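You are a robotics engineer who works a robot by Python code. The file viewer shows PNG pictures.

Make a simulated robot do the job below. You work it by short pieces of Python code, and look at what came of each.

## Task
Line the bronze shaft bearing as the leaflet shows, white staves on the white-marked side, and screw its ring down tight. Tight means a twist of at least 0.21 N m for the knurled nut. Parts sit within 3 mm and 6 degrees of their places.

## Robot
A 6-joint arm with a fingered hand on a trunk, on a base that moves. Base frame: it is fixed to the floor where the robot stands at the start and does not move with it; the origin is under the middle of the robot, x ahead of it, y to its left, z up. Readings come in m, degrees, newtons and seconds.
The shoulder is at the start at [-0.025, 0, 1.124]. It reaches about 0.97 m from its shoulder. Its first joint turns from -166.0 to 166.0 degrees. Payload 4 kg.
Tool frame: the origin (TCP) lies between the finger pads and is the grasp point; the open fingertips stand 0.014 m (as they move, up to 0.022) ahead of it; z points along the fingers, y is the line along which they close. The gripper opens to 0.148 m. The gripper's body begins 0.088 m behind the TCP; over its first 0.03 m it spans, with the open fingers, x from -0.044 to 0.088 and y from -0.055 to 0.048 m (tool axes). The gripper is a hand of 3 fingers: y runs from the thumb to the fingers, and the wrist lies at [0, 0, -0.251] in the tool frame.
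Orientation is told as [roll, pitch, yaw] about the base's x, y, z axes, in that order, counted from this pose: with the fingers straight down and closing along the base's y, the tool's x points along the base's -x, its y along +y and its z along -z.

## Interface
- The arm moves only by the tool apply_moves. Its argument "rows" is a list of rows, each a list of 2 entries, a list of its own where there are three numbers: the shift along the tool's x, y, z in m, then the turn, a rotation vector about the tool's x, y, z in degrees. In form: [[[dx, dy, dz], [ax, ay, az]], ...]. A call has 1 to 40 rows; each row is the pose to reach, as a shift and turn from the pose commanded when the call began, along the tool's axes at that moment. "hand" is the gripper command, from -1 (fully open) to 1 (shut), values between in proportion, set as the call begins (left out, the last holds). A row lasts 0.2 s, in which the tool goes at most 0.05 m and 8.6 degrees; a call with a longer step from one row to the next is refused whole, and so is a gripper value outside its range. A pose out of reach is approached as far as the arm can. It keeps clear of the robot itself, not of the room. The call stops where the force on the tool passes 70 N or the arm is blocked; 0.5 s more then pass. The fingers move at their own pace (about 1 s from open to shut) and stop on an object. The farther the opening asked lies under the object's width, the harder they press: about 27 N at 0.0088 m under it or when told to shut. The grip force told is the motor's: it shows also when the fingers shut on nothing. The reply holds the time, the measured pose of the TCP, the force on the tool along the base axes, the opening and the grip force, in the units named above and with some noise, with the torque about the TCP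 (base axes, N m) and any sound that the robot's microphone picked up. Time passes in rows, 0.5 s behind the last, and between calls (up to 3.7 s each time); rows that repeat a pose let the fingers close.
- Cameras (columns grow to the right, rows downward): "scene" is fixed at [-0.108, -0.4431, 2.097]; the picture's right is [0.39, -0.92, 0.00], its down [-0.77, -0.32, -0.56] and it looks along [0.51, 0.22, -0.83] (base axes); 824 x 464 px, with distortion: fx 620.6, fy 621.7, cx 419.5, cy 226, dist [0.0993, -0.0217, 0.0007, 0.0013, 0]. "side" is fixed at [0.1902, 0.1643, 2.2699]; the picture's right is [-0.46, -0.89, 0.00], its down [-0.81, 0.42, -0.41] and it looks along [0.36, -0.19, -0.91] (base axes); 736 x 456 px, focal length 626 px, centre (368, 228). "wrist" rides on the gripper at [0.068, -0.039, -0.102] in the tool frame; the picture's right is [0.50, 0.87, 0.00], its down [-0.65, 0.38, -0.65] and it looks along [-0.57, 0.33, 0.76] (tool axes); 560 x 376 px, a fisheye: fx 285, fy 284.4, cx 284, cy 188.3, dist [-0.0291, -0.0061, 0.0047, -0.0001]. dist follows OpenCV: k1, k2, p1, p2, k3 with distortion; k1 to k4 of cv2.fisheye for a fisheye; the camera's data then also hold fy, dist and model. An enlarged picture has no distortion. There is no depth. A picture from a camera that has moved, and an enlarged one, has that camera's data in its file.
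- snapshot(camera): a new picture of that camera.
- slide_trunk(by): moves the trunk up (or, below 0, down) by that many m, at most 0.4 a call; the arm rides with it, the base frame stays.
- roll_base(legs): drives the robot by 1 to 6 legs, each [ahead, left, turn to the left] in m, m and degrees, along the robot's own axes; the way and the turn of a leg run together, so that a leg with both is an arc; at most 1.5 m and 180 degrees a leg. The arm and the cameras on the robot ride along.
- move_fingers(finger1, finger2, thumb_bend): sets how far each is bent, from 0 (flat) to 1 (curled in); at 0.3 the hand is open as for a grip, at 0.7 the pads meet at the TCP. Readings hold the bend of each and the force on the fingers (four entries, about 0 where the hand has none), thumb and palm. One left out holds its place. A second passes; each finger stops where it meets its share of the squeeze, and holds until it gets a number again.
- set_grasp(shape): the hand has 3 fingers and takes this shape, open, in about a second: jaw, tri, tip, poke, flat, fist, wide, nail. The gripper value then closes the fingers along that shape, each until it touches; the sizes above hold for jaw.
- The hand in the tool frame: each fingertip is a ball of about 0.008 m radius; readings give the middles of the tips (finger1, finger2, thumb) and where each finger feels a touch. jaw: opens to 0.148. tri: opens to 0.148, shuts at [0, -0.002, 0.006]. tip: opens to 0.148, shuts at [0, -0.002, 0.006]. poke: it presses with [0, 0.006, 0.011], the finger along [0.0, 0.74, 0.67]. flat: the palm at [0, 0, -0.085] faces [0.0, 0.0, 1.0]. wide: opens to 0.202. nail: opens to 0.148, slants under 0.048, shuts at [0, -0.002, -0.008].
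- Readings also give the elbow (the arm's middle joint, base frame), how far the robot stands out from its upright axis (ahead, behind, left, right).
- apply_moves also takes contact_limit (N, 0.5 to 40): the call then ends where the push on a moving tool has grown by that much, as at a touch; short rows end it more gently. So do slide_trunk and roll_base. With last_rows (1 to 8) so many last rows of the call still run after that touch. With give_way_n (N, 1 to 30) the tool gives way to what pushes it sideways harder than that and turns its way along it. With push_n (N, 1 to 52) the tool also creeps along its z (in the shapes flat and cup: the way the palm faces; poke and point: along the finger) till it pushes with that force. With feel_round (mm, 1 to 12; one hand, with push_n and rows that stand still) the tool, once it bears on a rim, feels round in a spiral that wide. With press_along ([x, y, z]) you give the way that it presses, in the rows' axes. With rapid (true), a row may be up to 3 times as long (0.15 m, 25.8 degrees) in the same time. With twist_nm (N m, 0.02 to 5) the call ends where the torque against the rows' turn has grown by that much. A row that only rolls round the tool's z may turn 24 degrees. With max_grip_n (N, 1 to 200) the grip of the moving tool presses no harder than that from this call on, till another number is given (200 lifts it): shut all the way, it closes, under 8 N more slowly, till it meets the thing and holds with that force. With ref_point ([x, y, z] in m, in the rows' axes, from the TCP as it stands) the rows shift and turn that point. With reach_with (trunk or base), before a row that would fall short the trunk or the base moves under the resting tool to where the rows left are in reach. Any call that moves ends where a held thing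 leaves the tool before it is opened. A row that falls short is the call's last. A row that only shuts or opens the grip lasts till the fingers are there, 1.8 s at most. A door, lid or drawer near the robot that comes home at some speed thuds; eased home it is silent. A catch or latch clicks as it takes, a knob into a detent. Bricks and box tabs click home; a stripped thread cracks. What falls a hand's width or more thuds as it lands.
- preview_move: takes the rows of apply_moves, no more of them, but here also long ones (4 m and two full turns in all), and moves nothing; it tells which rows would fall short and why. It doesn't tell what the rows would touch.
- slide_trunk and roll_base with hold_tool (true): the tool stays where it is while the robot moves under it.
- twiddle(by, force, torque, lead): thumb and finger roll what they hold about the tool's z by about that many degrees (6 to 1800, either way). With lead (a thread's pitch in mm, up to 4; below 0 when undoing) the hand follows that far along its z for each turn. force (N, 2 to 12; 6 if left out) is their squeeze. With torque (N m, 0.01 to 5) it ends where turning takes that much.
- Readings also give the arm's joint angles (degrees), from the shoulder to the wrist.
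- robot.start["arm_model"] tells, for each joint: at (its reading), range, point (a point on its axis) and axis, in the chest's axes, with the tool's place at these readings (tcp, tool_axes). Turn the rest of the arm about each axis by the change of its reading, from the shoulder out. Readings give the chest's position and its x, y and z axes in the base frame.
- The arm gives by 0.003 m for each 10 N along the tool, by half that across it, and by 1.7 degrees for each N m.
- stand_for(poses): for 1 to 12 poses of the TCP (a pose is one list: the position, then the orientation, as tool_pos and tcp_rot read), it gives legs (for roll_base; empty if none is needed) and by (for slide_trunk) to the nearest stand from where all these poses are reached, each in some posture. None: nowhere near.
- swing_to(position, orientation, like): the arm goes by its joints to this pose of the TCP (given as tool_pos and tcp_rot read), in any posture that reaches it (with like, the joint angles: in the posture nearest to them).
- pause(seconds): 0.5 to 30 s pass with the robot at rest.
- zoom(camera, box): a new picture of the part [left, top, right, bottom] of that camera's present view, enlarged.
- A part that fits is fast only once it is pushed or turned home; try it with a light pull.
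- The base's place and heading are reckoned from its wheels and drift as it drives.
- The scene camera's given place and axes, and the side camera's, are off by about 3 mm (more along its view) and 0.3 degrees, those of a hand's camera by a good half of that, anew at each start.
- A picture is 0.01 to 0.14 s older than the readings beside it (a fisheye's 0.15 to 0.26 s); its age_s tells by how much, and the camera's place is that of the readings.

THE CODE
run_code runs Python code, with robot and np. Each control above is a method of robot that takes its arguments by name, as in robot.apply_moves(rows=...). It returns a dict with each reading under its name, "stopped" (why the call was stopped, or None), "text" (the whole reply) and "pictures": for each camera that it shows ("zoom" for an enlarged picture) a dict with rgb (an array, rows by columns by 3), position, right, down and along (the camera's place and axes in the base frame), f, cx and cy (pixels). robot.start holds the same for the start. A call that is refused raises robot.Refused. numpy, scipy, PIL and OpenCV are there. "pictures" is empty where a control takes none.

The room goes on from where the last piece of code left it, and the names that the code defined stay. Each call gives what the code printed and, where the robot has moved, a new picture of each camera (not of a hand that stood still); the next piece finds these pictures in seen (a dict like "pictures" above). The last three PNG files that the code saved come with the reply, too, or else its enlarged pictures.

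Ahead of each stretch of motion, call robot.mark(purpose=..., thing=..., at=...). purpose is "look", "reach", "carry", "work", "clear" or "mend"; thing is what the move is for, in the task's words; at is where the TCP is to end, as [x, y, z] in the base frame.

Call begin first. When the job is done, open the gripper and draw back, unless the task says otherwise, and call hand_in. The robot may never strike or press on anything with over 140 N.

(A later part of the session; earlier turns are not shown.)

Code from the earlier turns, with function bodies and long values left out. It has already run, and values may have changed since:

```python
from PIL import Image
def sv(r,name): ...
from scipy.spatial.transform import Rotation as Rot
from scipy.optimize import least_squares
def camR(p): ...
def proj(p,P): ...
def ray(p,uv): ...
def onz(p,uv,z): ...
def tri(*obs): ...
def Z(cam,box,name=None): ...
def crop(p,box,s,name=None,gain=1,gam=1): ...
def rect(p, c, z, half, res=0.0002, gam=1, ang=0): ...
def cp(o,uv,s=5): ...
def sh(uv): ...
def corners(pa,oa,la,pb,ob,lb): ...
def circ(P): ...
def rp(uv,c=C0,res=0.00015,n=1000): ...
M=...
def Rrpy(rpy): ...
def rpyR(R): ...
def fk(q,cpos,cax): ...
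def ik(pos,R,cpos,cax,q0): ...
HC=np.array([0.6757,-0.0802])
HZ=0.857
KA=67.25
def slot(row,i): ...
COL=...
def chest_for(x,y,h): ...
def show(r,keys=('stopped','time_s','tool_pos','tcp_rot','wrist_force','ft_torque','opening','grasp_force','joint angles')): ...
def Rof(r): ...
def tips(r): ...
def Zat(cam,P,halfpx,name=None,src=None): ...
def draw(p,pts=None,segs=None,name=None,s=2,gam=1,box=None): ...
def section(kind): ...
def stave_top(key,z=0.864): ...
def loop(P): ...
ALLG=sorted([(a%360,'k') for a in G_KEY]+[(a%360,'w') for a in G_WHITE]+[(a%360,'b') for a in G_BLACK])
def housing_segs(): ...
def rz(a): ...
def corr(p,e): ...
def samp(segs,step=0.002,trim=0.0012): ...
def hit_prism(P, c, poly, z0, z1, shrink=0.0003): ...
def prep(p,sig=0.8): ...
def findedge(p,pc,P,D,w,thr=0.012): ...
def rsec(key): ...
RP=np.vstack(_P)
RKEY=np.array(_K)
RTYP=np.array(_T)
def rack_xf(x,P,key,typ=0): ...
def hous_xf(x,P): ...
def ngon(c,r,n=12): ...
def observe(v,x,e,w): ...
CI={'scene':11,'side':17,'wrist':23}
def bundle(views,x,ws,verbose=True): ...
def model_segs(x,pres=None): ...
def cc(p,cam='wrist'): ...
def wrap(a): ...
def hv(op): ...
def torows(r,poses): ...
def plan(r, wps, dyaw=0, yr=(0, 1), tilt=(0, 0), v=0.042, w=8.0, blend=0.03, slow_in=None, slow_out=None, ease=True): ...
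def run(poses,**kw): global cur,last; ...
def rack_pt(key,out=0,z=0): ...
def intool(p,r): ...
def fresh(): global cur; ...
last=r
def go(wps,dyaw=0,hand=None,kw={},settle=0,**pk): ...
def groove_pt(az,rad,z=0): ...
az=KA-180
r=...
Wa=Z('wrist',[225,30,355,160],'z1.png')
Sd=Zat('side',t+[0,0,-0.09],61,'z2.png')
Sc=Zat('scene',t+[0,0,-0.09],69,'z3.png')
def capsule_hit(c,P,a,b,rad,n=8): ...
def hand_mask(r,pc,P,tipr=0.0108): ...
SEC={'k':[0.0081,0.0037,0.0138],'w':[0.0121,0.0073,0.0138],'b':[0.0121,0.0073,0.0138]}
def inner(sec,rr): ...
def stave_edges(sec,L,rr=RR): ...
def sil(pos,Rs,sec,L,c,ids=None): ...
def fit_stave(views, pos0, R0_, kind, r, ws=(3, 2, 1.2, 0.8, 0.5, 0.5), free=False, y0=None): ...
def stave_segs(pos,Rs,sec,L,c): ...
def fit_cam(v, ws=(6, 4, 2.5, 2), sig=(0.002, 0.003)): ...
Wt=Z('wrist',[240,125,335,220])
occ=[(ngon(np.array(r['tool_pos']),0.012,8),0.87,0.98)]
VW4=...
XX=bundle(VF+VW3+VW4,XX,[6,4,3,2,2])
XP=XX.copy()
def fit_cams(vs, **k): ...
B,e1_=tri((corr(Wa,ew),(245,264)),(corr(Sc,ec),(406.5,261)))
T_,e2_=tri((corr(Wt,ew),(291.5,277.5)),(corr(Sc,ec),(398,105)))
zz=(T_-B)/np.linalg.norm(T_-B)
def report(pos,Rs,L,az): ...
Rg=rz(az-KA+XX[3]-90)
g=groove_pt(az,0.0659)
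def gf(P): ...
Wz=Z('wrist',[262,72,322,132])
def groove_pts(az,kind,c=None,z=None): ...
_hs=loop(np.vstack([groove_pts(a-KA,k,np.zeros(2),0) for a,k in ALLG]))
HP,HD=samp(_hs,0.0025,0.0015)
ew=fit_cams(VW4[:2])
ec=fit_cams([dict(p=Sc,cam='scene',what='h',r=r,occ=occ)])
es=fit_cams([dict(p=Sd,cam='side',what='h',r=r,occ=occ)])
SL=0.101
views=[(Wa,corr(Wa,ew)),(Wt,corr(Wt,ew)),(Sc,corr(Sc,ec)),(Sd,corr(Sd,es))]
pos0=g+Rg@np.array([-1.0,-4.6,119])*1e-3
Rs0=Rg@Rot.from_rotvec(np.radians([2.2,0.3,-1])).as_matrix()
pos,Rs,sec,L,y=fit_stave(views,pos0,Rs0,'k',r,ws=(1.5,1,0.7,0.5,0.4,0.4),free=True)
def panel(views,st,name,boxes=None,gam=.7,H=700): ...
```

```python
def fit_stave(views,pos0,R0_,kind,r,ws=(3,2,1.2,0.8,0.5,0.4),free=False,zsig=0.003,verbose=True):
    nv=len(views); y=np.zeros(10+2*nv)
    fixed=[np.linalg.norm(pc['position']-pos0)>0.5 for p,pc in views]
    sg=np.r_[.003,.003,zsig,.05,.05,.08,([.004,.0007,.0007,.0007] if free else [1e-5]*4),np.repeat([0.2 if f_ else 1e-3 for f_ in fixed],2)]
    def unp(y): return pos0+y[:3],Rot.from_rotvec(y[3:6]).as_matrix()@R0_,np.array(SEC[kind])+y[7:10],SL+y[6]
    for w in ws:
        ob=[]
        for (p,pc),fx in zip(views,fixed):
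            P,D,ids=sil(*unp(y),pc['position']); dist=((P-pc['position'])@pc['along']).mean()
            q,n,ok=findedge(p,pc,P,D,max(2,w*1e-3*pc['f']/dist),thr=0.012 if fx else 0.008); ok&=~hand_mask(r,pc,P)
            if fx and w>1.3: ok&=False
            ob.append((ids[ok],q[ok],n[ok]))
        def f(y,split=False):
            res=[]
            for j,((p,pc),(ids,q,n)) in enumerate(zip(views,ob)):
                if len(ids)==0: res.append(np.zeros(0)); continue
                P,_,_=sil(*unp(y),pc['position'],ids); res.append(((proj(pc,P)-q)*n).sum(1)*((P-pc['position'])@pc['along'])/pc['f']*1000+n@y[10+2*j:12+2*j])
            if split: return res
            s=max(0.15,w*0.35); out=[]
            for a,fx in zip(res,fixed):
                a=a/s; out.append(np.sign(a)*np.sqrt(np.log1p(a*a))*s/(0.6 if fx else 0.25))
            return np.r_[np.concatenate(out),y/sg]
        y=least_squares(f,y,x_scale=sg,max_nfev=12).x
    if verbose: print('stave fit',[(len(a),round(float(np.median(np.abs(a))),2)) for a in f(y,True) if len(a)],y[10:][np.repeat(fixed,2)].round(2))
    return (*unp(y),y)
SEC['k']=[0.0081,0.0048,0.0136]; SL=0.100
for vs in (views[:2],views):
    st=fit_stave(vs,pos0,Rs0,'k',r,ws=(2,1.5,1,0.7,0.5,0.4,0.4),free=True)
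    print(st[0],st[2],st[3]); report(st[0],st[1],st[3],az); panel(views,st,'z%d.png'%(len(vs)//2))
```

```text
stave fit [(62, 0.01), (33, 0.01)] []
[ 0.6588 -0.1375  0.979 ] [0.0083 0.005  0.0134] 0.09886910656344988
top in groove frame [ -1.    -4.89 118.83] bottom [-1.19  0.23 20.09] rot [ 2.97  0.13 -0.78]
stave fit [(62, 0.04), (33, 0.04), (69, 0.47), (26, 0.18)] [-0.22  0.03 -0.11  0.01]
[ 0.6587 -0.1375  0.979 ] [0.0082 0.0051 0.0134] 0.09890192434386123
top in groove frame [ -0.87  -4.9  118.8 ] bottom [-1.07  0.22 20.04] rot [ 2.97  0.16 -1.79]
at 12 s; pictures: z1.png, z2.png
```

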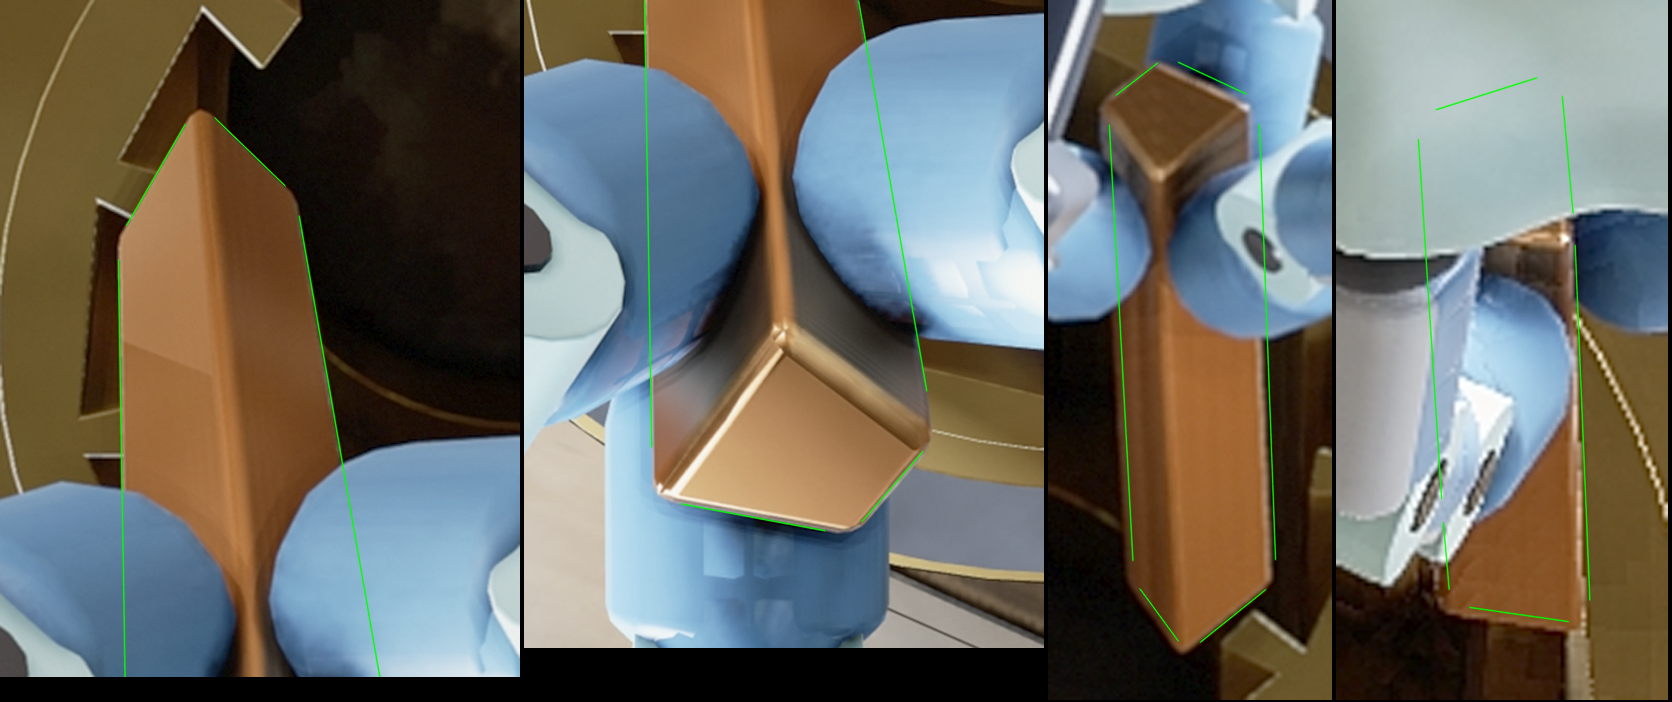

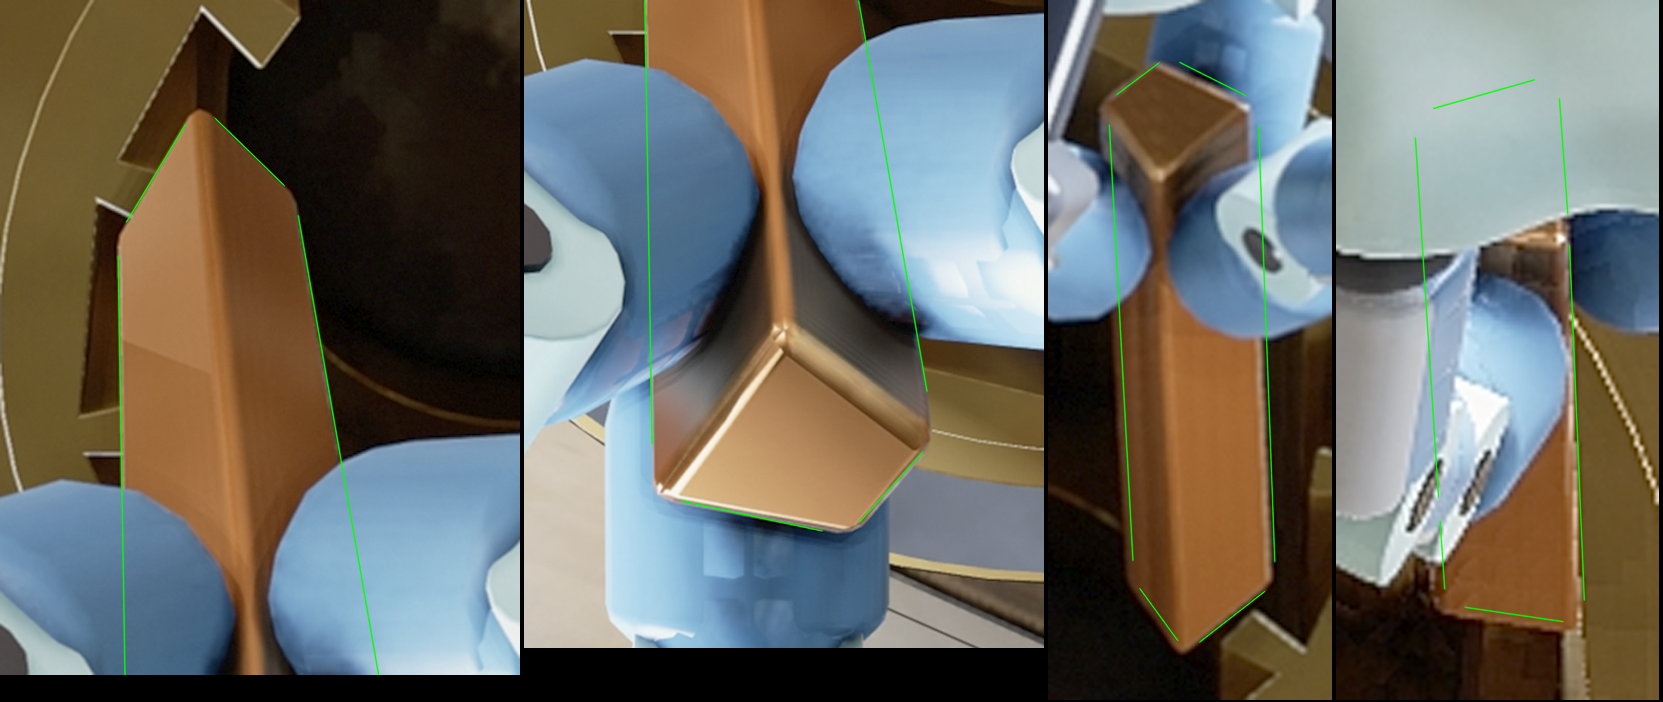

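```python
SEC['k']=[0.0082,0.0050,0.0134]; SL=0.099
def aligned_tool(r,st,az,h,yoff=-0.0003):
    Rg=rz(az-KA+XX[3]-90); top=groove_pt(az,0.0659+yoff,h+st[3]); D=Rg@st[1].T
    return D@(np.array(r['tool_pos'])-st[0])+top, D@Rof(r)
def lin(r,P,R,n,settle=0):
    p0=np.array(r['tool_pos']); Ra=Rof(r); rv=Rot.from_matrix(R@Ra.T).as_rotvec(); out=[]
    for k in range(1,n+1):
        f=np.sin(k/n*np.pi/2) if n>1 else 1
        out.append((p0+(P-p0)*f,Rot.from_rotvec(rv*f).as_matrix()@Ra))
    return out+[out[-1]]*settle
def inhand(r,st): R=Rof(r); return R.T@(st[0]-r['tool_pos']),R.T@st[1]
def measure(az,kind,ih,ws=(2,1.5,1,0.7,0.5,0.4,0.4),free=False,name='z1.png',extra_occ=[],zsig=0.003):
    r=last; fresh(); R=Rof(r); pos0=R@ih[0]+r['tool_pos']; Rs0=R@ih[1]; bot=pos0-Rs0[:,2]*SL
    Wa=Z('wrist',[225,30,355,160]); Wh=Z('wrist',[165,0,405,240]); Wt=Z('wrist',[235,120,335,220])
    Sd=Zat('side',groove_pt(az,0.03,0.03),61); Sc=Zat('scene',groove_pt(az,0.03,0.03),69)
    c=(pos0+bot)/2-Rs0[:,1]*0.005
    occ=[(ngon(c,0.016,8),bot[2]-0.001,pos0[2])]+extra_occ+[(seated_poly(a,k),XX[2]-0.05,XX[2]+0.02) for a,k in placed]
    ew=fit_cams([dict(p=Wa,cam='wrist',what='h',r=r,ws=2.5,occ=occ),dict(p=Wh,cam='wrist',what='h',r=r,ws=1.5,occ=occ)])
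    ec=fit_cams([dict(p=Sc,cam='scene',what='h',r=r,occ=occ)],ws=(3,2)); es=fit_cams([dict(p=Sd,cam='side',what='h',r=r,occ=occ)],ws=(3,2))
    views=[(Wa,corr(Wa,ew)),(Wt,corr(Wt,ew)),(Sc,corr(Sc,ec)),(Sd,corr(Sd,es))]
    st=fit_stave(views,pos0,Rs0,kind,r,ws=ws,free=free,zsig=zsig); report(st[0],st[1],st[3],az); panel(views,st,name)
    global M; M=dict(views=views,Wh=Wh,ew=ew,r=r,occ=occ,pos0=pos0,Rs0=Rs0)
    return st
def seated_poly(a,k):
    S=section(k); return (np.c_[S,np.zeros(4)]@rz(a-KA+XX[3]-90).T+groove_pt(a,0.0659))[:,:2]
placed=[]
st=(st[0]+Rg@np.array([0.0003,-0.0002,0]),*st[1:]); ih=inhand(r,st)
P,R=aligned_tool(r,st,az,0.005); print(P,rpyR(R))
robot.mark(purpose='carry',thing='first brown key stave',at=P.tolist())
r=run(lin(r,P,R,4,settle=3)); show(r)
st=measure(az,'k',ih)
```

```text
[ 0.6573 -0.1382  0.9529] [  3.0689  -0.0762 -20.915 ]
{'stopped': None, 'time_s': 13.4, 'tool_pos': [0.6585, -0.1379, 0.9541], 'tcp_rot': [2.9, -0.1, -21.1], 'wrist_force': [0.1, 0.1, -1.1], 'ft_torque': [0.0, 0.03, -0.02], 'opening': 0.0098, 'grasp_force': 27.1, 'joint angles': [5.9, 17.0, 0.0, 116.4, 5.8, 38.2, -79.7]}
cam wrist 145 0.13 [-0.25  1.25 -0.31] [-0.037 -0.01   0.031]
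cam scene 99 0.24 [ 0.11 -0.11  0.32] [-0.001  0.006 -0.004]
cam side 196 0.17 [ 0.06  0.02 -0.7 ] [ 0.005 -0.006 -0.041]
stave fit [(63, 0.03), (36, 0.04), (57, 0.11), (30, 0.21)] [ 0.01  0.09 -0.04  0.04]
top in groove frame [ -0.56  -0.59 104.72] bottom [-0.63 -0.26  5.72] rot [0.19 0.04 0.34]
at 13 s; pictures: scene, wrist, side, z1.png
```

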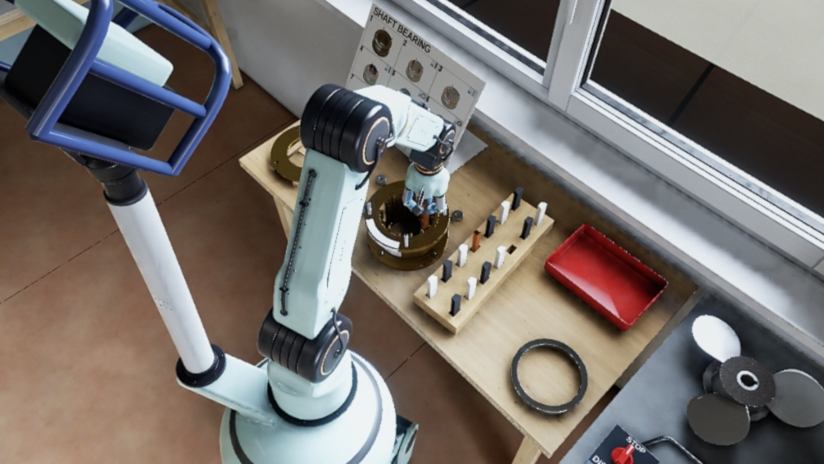

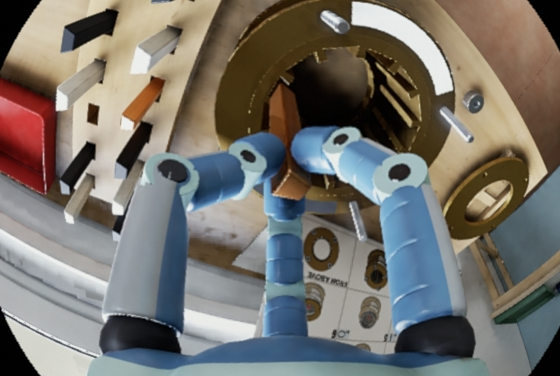

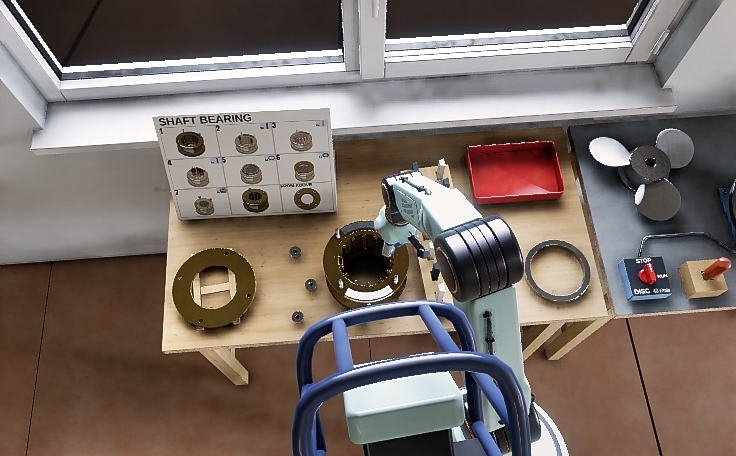

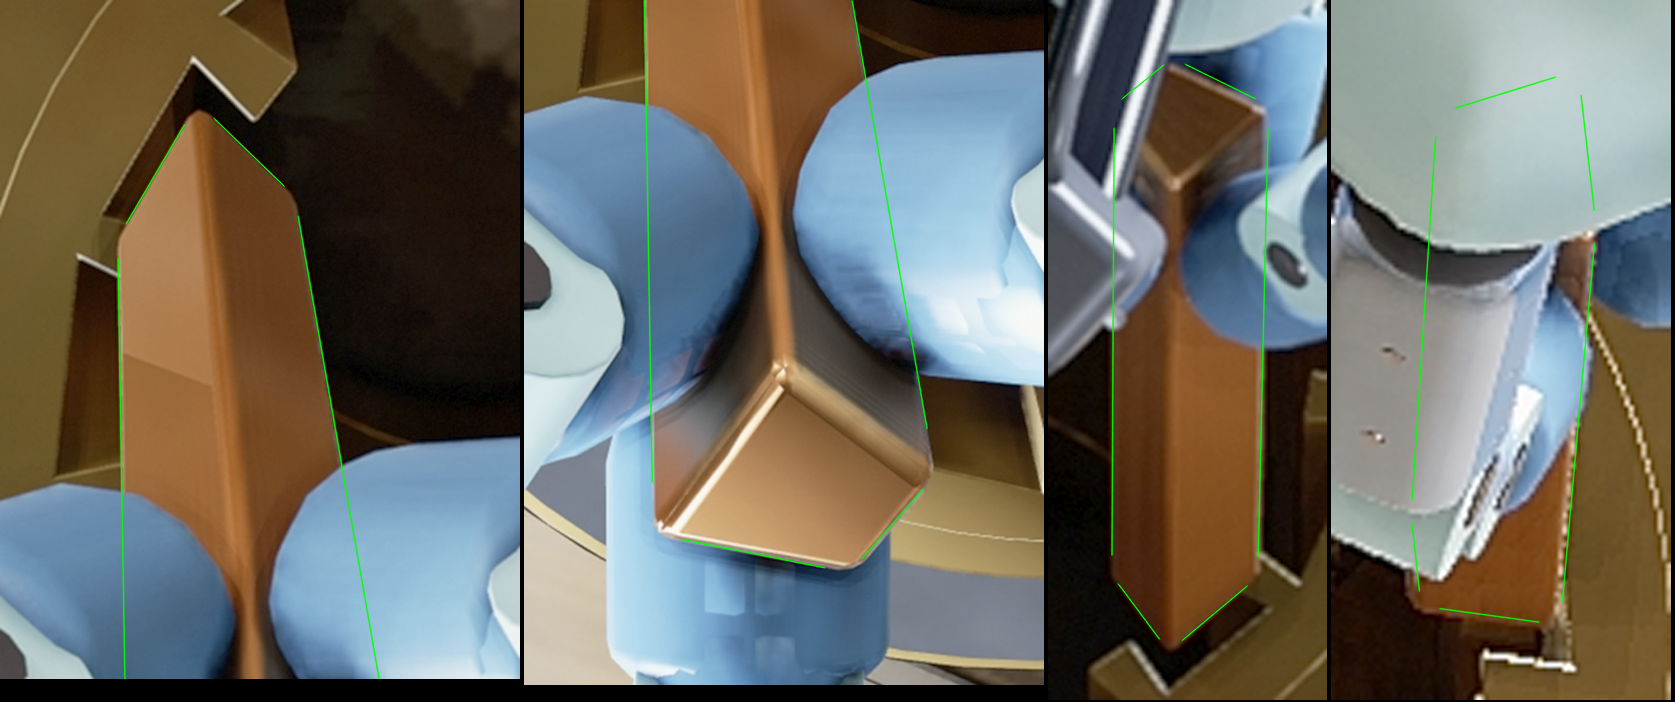

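```python
def insert(st,az,htop,limit=5,yoff=-0.0003):
    r=last; h0=st[0][2]-st[3]-XX[2]
    P1,R1=aligned_tool(r,st,az,max(h0-0.002,0.003),yoff); P2,_=aligned_tool(r,st,az,htop-st[3],yoff)
    robot.mark(purpose='carry',thing=THING,at=P2.tolist())
    poses=[(P1,R1)]; d=P1[2]-P2[2]; zs=[0.002,0.005,0.009]+list(np.linspace(0.009,d,int((d-0.009)/0.005)+2)[1:])
    poses+=[(P1-[0,0,z],R1) for z in zs]
    r=run(poses,contact_limit=limit); show(r); print('aim',P2); return r
THING='first brown key stave'
r=insert(st,az,0.029); print(r['text'])
fresh(); Z('wrist',[200,30,400,230],'z1.png'); Zat('scene',groove_pt(az,0.05,0.01),50,'z2.png');
```

```text
{'stopped': "stopped in row 5: the force on the tool changed by as much as was asked; the commanded pose now lies on the row's line, as far along as the tool got", 'time_s': 15.0, 'tool_pos': [0.6581, -0.1378, 0.9463], 'tcp_rot': [3.4, -0.2, -21.5], 'wrist_force': [0.2, 0.5, -0.9], 'ft_torque': [-0.04, -0.01, -0.03], 'opening': 0.0098, 'grasp_force': 26.0, 'joint angles': [6.1, 17.6, 0.0, 116.9, 6.8, 37.0, -80.3]}
aim [ 0.6579 -0.1379  0.8784]
time_s: 15.0
tool_pos: [0.6581, -0.1378, 0.9463]
tcp_rot: [3.4, -0.2, -21.5]
wrist_force: [0.2, 0.5, -0.9]
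ft_torque: [-0.04, -0.01, -0.03]
opening: 0.0098
grasp_force: 26.0
shape: jaw
bend: [0.68, 0.68, 0.68]
finger forces: [27.7, 27.3, 0.0, 0.1, 18.3, 0.0]
fingertips: [[0.0111, 0.0064, 0.0045], [-0.0109, 0.0055, 0.0059], [-0.0009, -0.0096, 0.0046]]
touch: [[0.006, 0.0046, 0.0045], [-0.0064, 0.0051, 0.0045], [0.0008, -0.0039, 0.0041]]
joint angles: [6.1, 17.6, 0.0, 116.9, 6.8, 37.0, -80.3]
elbow: [0.411, -0.121, 1.4484]
joints allow a turn about the tool's z of: [250.0, -90.0]
trunk travel left (down, up): [-0.274, 0.043]
robot x, y, heading: [0.2404, -0.1037, -0.4]
stands out: [0.471, 0.279, 0.35, 0.26]
chest position: [0.1874, -0.1044, 1.1274]
chest axes: [[0.991, -0.0062, -0.1335], [0.0062, 1.0, 0.0], [0.1335, -0.0008, 0.991]]
stopped in row 5: the force on the tool changed by as much as was asked; the commanded pose now lies on the row's line, as far along as the tool got
at 15 s; pictures: scene, wrist, side, z1.png, z2.png
```

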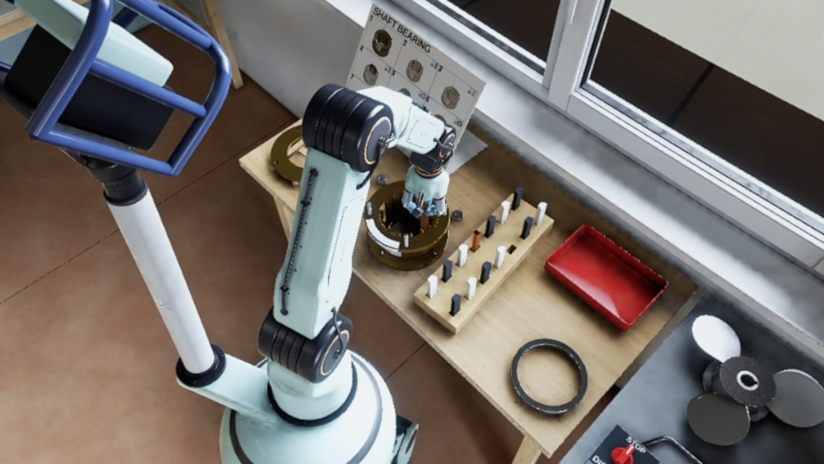

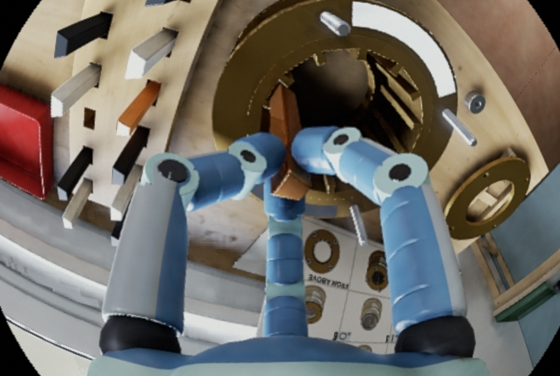

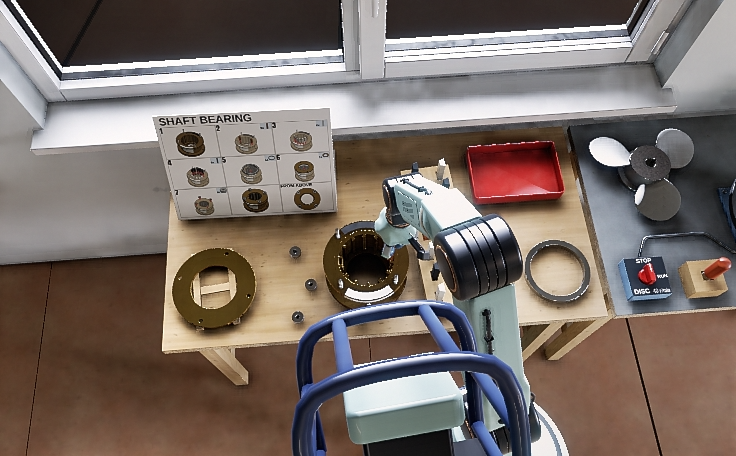

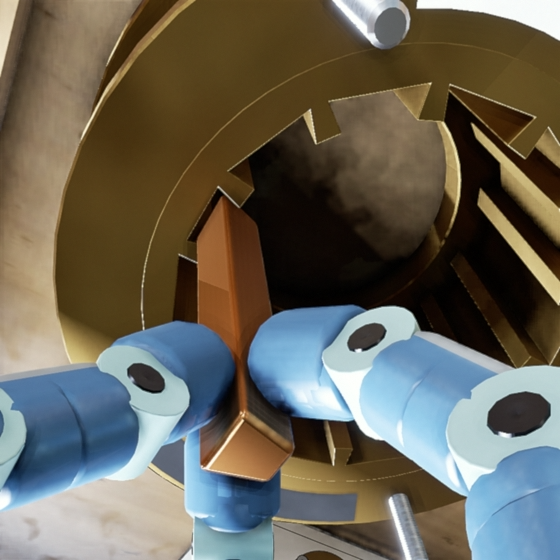

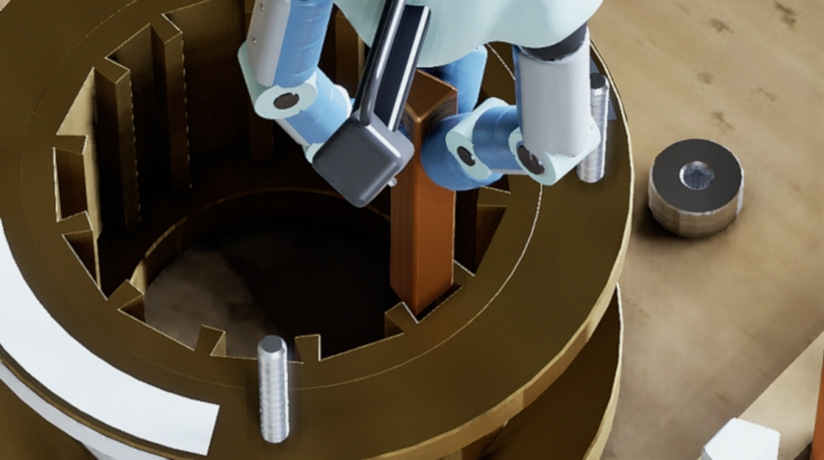

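```python
ih=inhand(M['r'],st); st=measure(az,'k',ih); print(inhand(last,st)[0],ih[0])
Wz=Z('wrist',[262,72,312,122]); draw(corr(Wz,M['ew']),segs=model_segs(XX)+stave_segs(*st[:4],corr(Wz,M['ew'])['position']),name='z2.png',gam=.6); draw(Wz,name='z3.png',gam=.6);
```

```text
cam wrist 137 0.12 [ 0.19  0.71 -0.98] [-0.027  0.004  0.014]
cam scene 88 0.23 [ 0.1  -0.12  0.26] [ 0.     0.008 -0.015]
cam side 191 0.17 [ 0.08  0.03 -0.74] [ 0.005 -0.007 -0.037]
stave fit [(62, 0.05), (37, 0.04), (55, 0.16), (28, 0.15)] [ 0.1   0.09 -0.06  0.05]
top in groove frame [ 0.18 -0.47 98.5 ] bottom [ 0.22 -1.27 -0.5 ] rot [-0.46 -0.02  0.47]
[ 0.0006 -0.0031 -0.0126] [ 0.0003 -0.0033 -0.011 ]
at 15 s; pictures: z1.png, z2.png, z3.png
```

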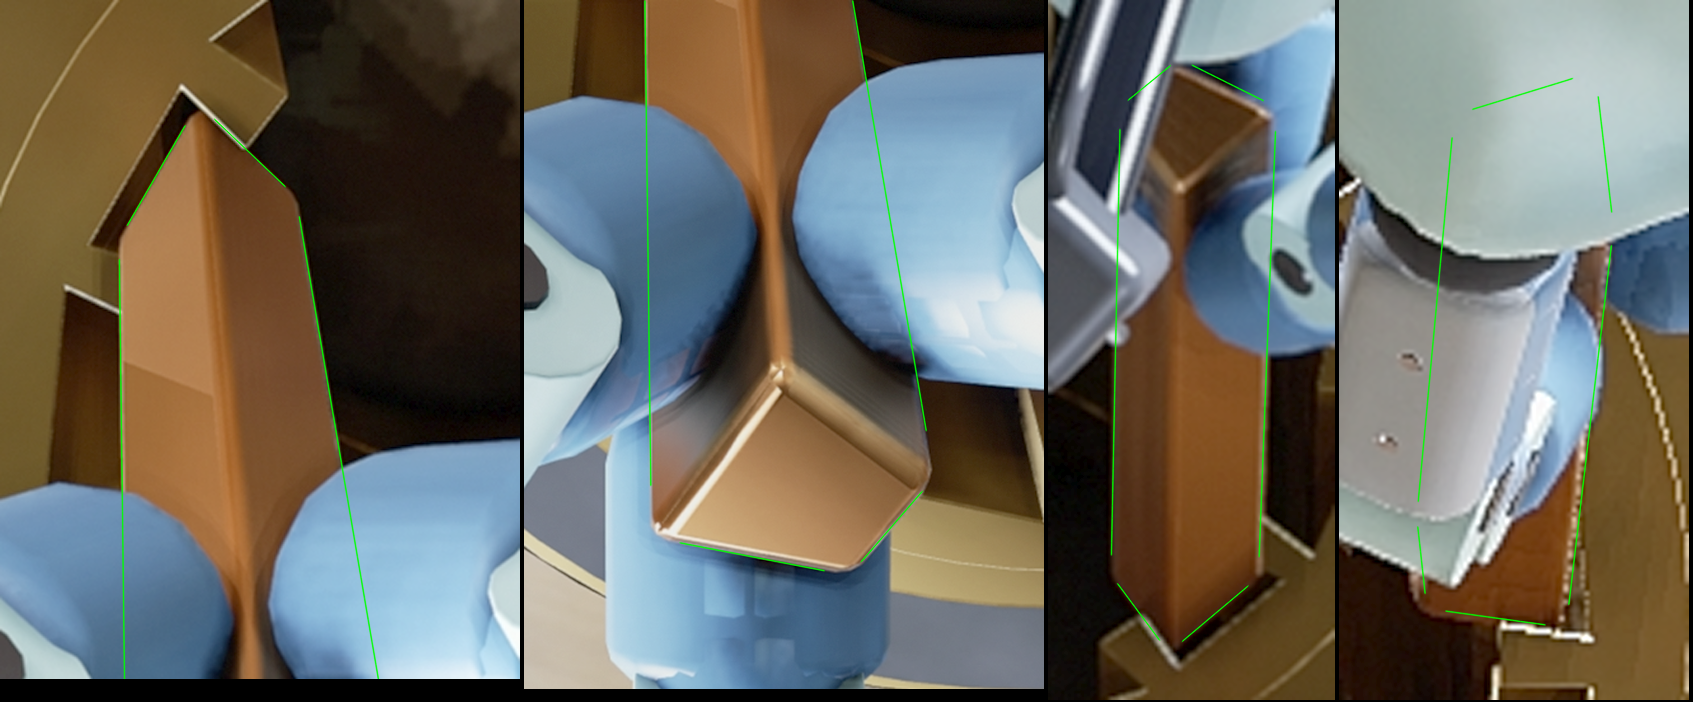

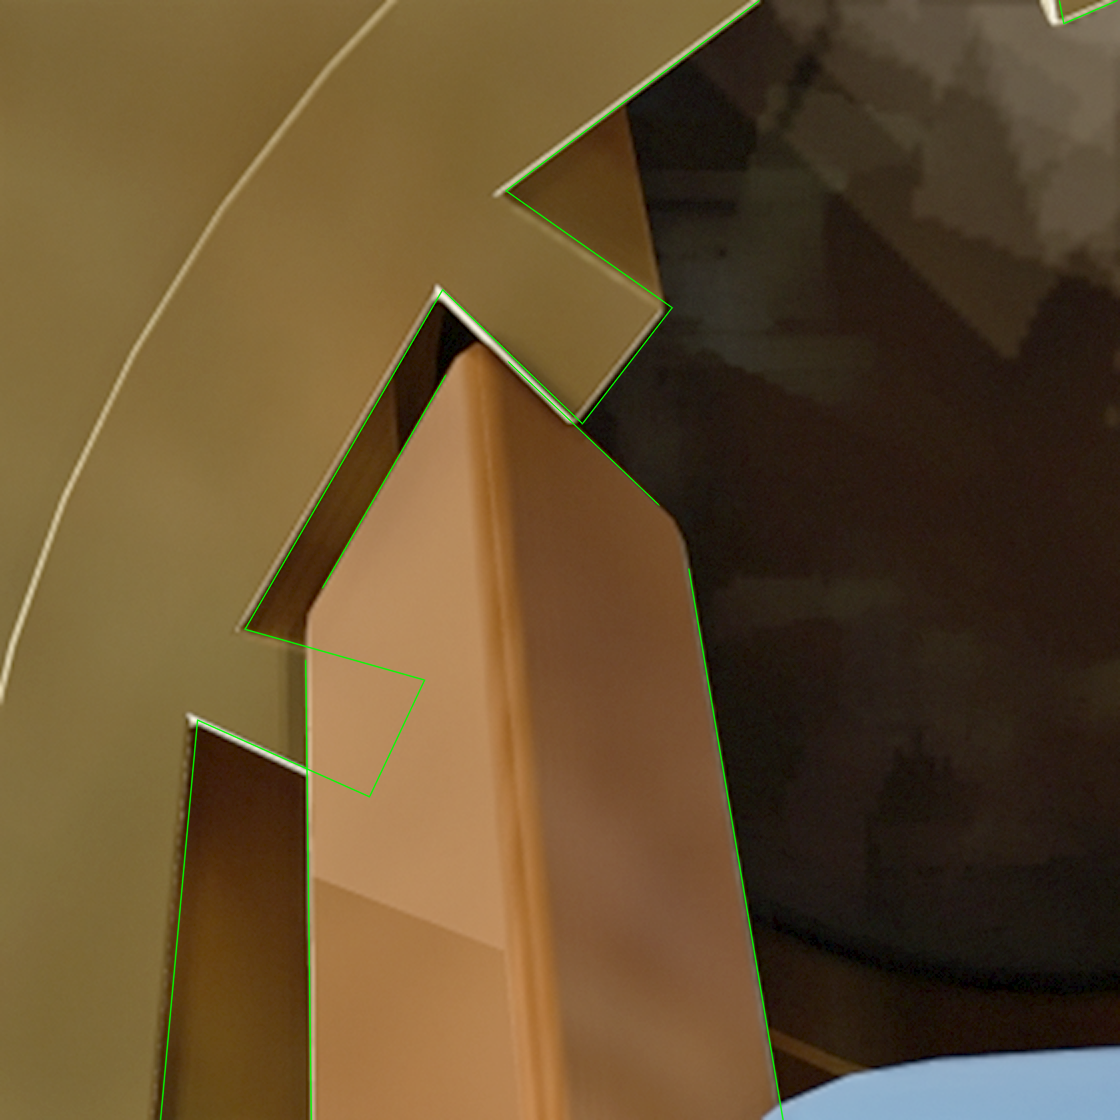

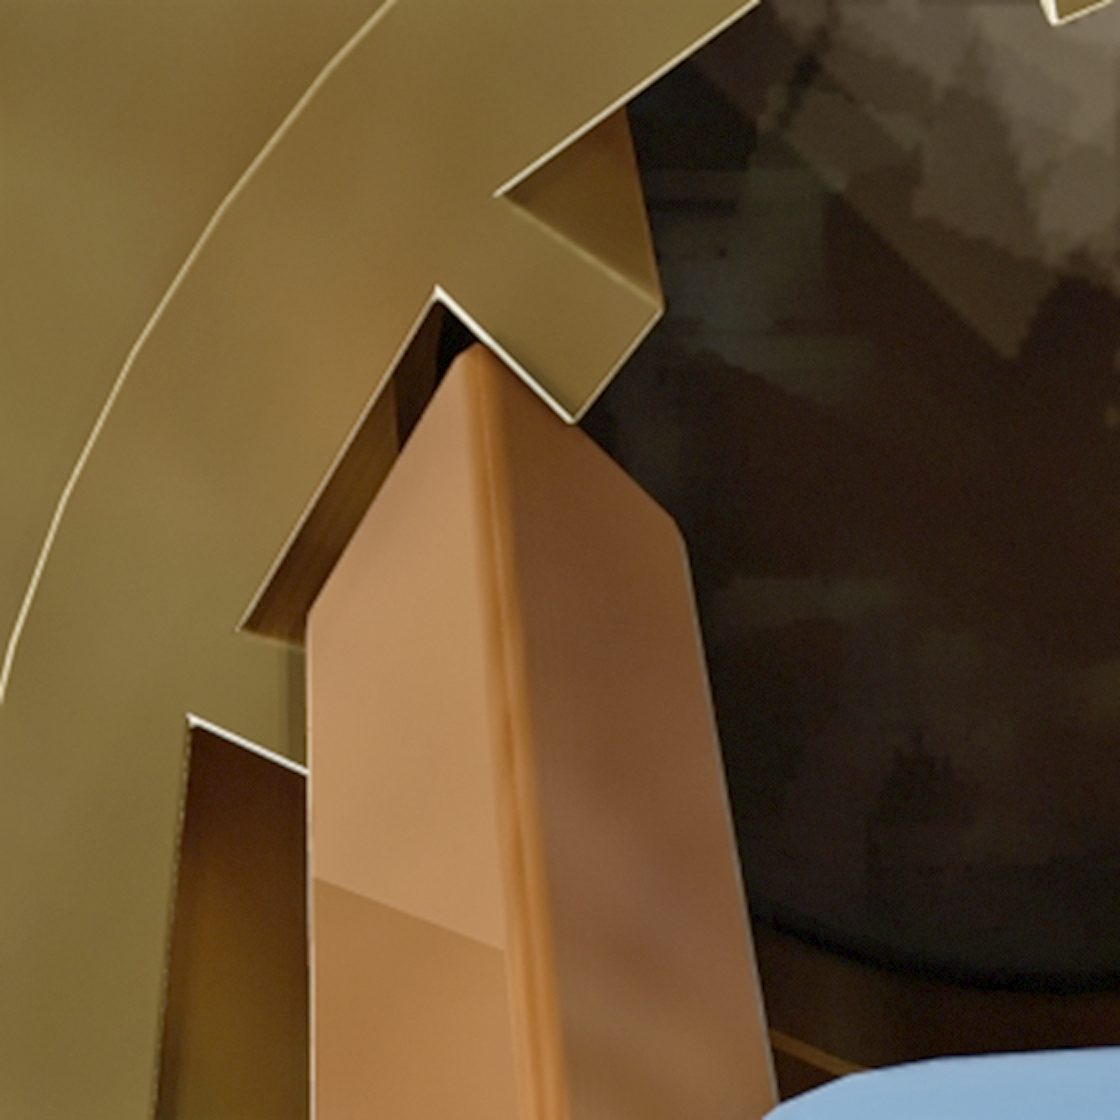

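```python
def insert(st,az,htop,limit=5,yoff=-0.0003,first=-0.002):
    r=last; h0=st[0][2]-st[3]-XX[2]
    P1,R1=aligned_tool(r,st,az,max(h0+first,0.003) if h0>0.003 else h0,yoff); P2,_=aligned_tool(r,st,az,htop-st[3],yoff)
    robot.mark(purpose='carry',thing=THING,at=P2.tolist())
    poses=[(P1,R1)]; d=P1[2]-P2[2]; zs=[0.001,0.003,0.006]+list(np.linspace(0.006,d,int((d-0.006)/0.005)+2)[1:])
    poses+=[(P1-[0,0,z],R1) for z in zs]
    r=run(poses,contact_limit=limit); show(r); print('aim',P2); return r
r=insert(st,az,0.029,limit=7,yoff=-0.0002)
fresh(); Z('wrist',[200,30,400,230],'z1.png'); Zat('scene',groove_pt(az,0.05,0.01),50,'z2.png');
```

```text
{'stopped': None, 'time_s': 18.7, 'tool_pos': [0.6565, -0.1386, 0.8761], 'tcp_rot': [3.1, 0.2, -22.1], 'wrist_force': [0.2, -1.0, -1.7], 'ft_torque': [-0.05, 0.01, 0.0], 'opening': 0.0092, 'grasp_force': 27.1, 'joint angles': [5.9, 26.3, 0.0, 117.8, 8.1, 27.8, -81.4]}
aim [ 0.6582 -0.1382  0.8768]
at 19 s; pictures: scene, wrist, side, z1.png, z2.png
```

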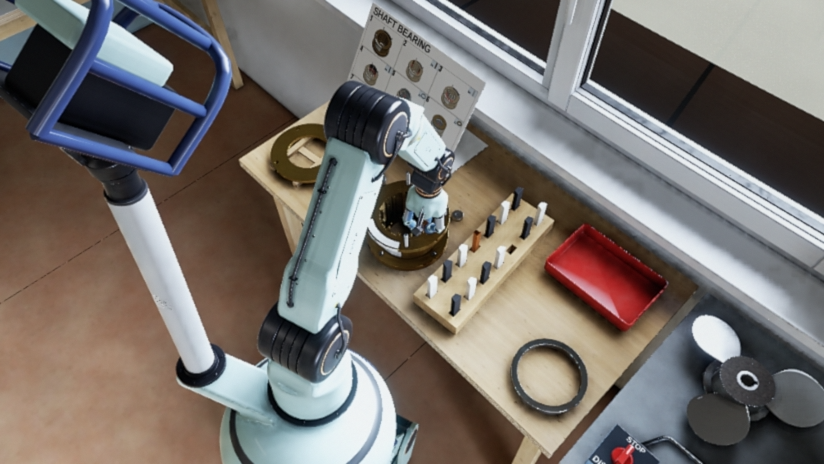

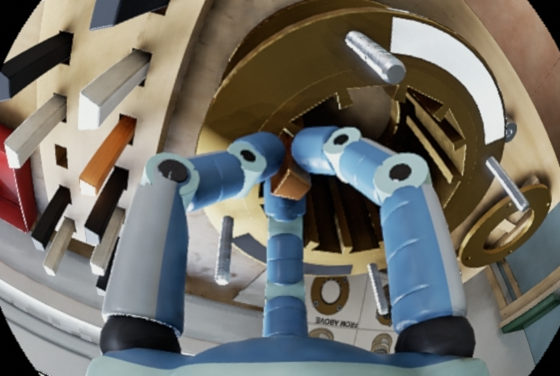

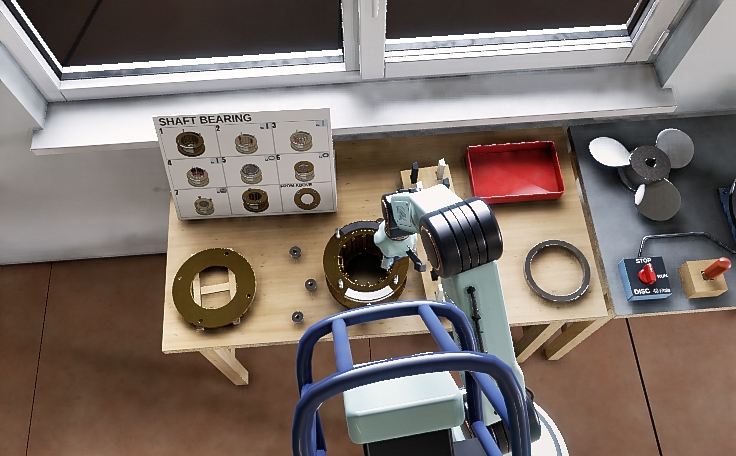

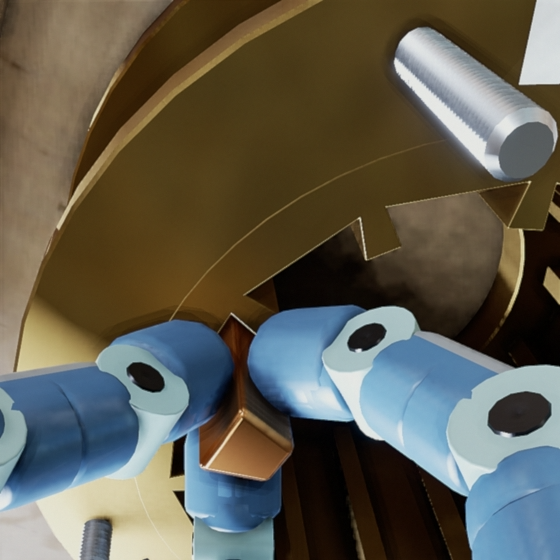

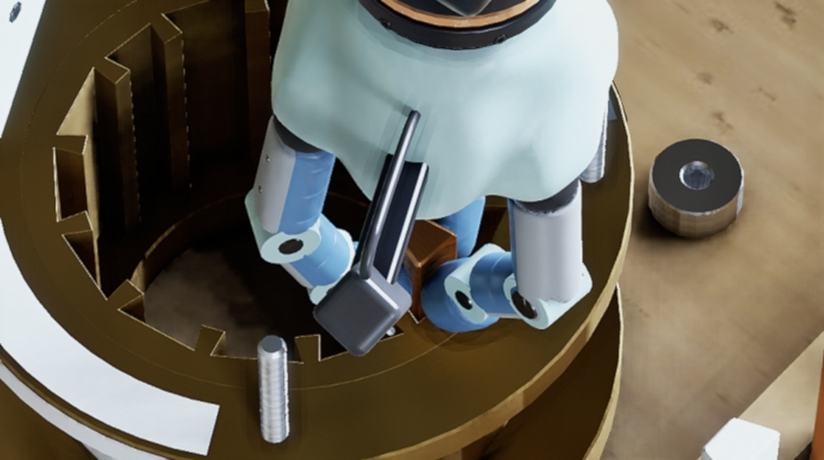

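```python
cmd=dict(tool_pos=[0.6573,-0.1384,0.8764],tcp_rot=[3.0,0.1,-22.0])
def run(poses,base=None,**kw):
    global last,cmd
    rows=torows(base or last,poses); Rc=Rof(cmd); pc=np.array(cmd['tool_pos'])
    last=robot.apply_moves(rows=rows,**kw)
    P=pc+Rc@np.array(rows[-1][0]); R=Rc@Rot.from_rotvec(np.radians(rows[-1][1])).as_matrix()
    k=1.0 if (last['stopped'] or 'push_n' in kw or 'give_way_n' in kw) else 0.2
    rv=Rot.from_matrix(Rof(last)@R.T).as_rotvec()
    cmd=dict(tool_pos=P+k*(np.array(last['tool_pos'])-P),tcp_rot=rpyR(Rot.from_rotvec(rv*k).as_matrix()@R))
    if last['stopped']: print('STOPPED',last['stopped'])
    return last
def go(wps,dyaw=0,hand=None,kw={},settle=0,**pk):
    poses=plan(cmd,wps,dyaw,**pk); k=dict(kw); poses+=[poses[-1]]*settle
    if hand is not None: k['hand']=hand
    if len(poses)>40:
        n=len(poses)//2; run(poses[:n],base=cmd,**k); poses=poses[n:]
    return run(poses,base=cmd,**k)
def turn_to(yaw,pos):
    # the turn to this yaw that keeps the last joint inside its range
    az_arm=np.degrees(np.arctan2(pos[1]+0.104,pos[0]-0.215)); y0=cmd['tcp_rot'][2]; p0=cmd['tool_pos']
    az0=np.degrees(np.arctan2(p0[1]+0.104,p0[0]-0.215)); q=last['joint angles'][-1]
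    d=wrap(yaw-y0); opts=[(abs(q-(d+k)+(az_arm-az0)*1.2),d+k) for k in (-360,0,360)]
    return min(opts)[1]
INW={('k','back'):0.0055,('s','back'):0.0085,('s','front'):0.0032}
def kk(kind): return 'k' if kind=='k' else 's'
def fetch(key,grip,zup=0.925):
    kind=COL[key]; g=rack_pt(key,-INW[kk(kind),grip],-0.0035); p0=np.array(cmd['tool_pos']); yaw=XX[7]+(0 if grip=='back' else 180)
    robot.mark(purpose='reach',thing=THING,at=g.tolist())
    r=go([[p0[0],p0[1],zup+0.012],[g[0],g[1],zup],g],dyaw=turn_to(yaw,g),hand=hv(0.036),yr=(0.12,0.8),blend=[0.02,0.025],slow_out=0.006,slow_in=0.005)
    if r['stopped']: return r
    r=run([(np.array(cmd['tool_pos']),Rof(cmd))],base=cmd,hand=1); show(r); print(g,r['fingertips'],r.get('touch'),r['finger forces']); return r
IH={('k','back'):ih}
placed.append((KA-180,'k'))
THING='second brown key stave'
r=fetch((0,3),'back')
Zat('scene',groove_pt(az,0.03,0.01),50,'z2.png');Zat('side',groove_pt(az,0.03,0.01),50,'z1.png'); fresh(); Z('wrist',[200,30,400,230],'z3.png');
```

```text
{'stopped': None, 'time_s': 23.1, 'tool_pos': [0.693, -0.2571, 0.8633], 'tcp_rot': [-0.2, -0.2, -18.3], 'wrist_force': [0.0, -0.5, -0.2], 'ft_torque': [0.04, 0.03, 0.01], 'opening': 0.0095, 'grasp_force': 26.8, 'joint angles': [17.7, 34.0, 0.0, 105.2, 4.0, 33.3, -93.0]}
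[ 0.6914 -0.2586  0.864 ] [[0.0105, 0.0059, 0.0049], [-0.0101, 0.0045, 0.0055], [0.0003, -0.0098, 0.0042]] [[0.0073, 0.0048, 0.0048], [-0.0052, 0.0043, 0.0046], [0.0004, -0.005, 0.0057]] [23.9, 24.0, 0.0, 0.1, 23.8, 0.0]
at 23 s; pictures: scene, wrist, side, z2.png, z1.png, z3.png
```

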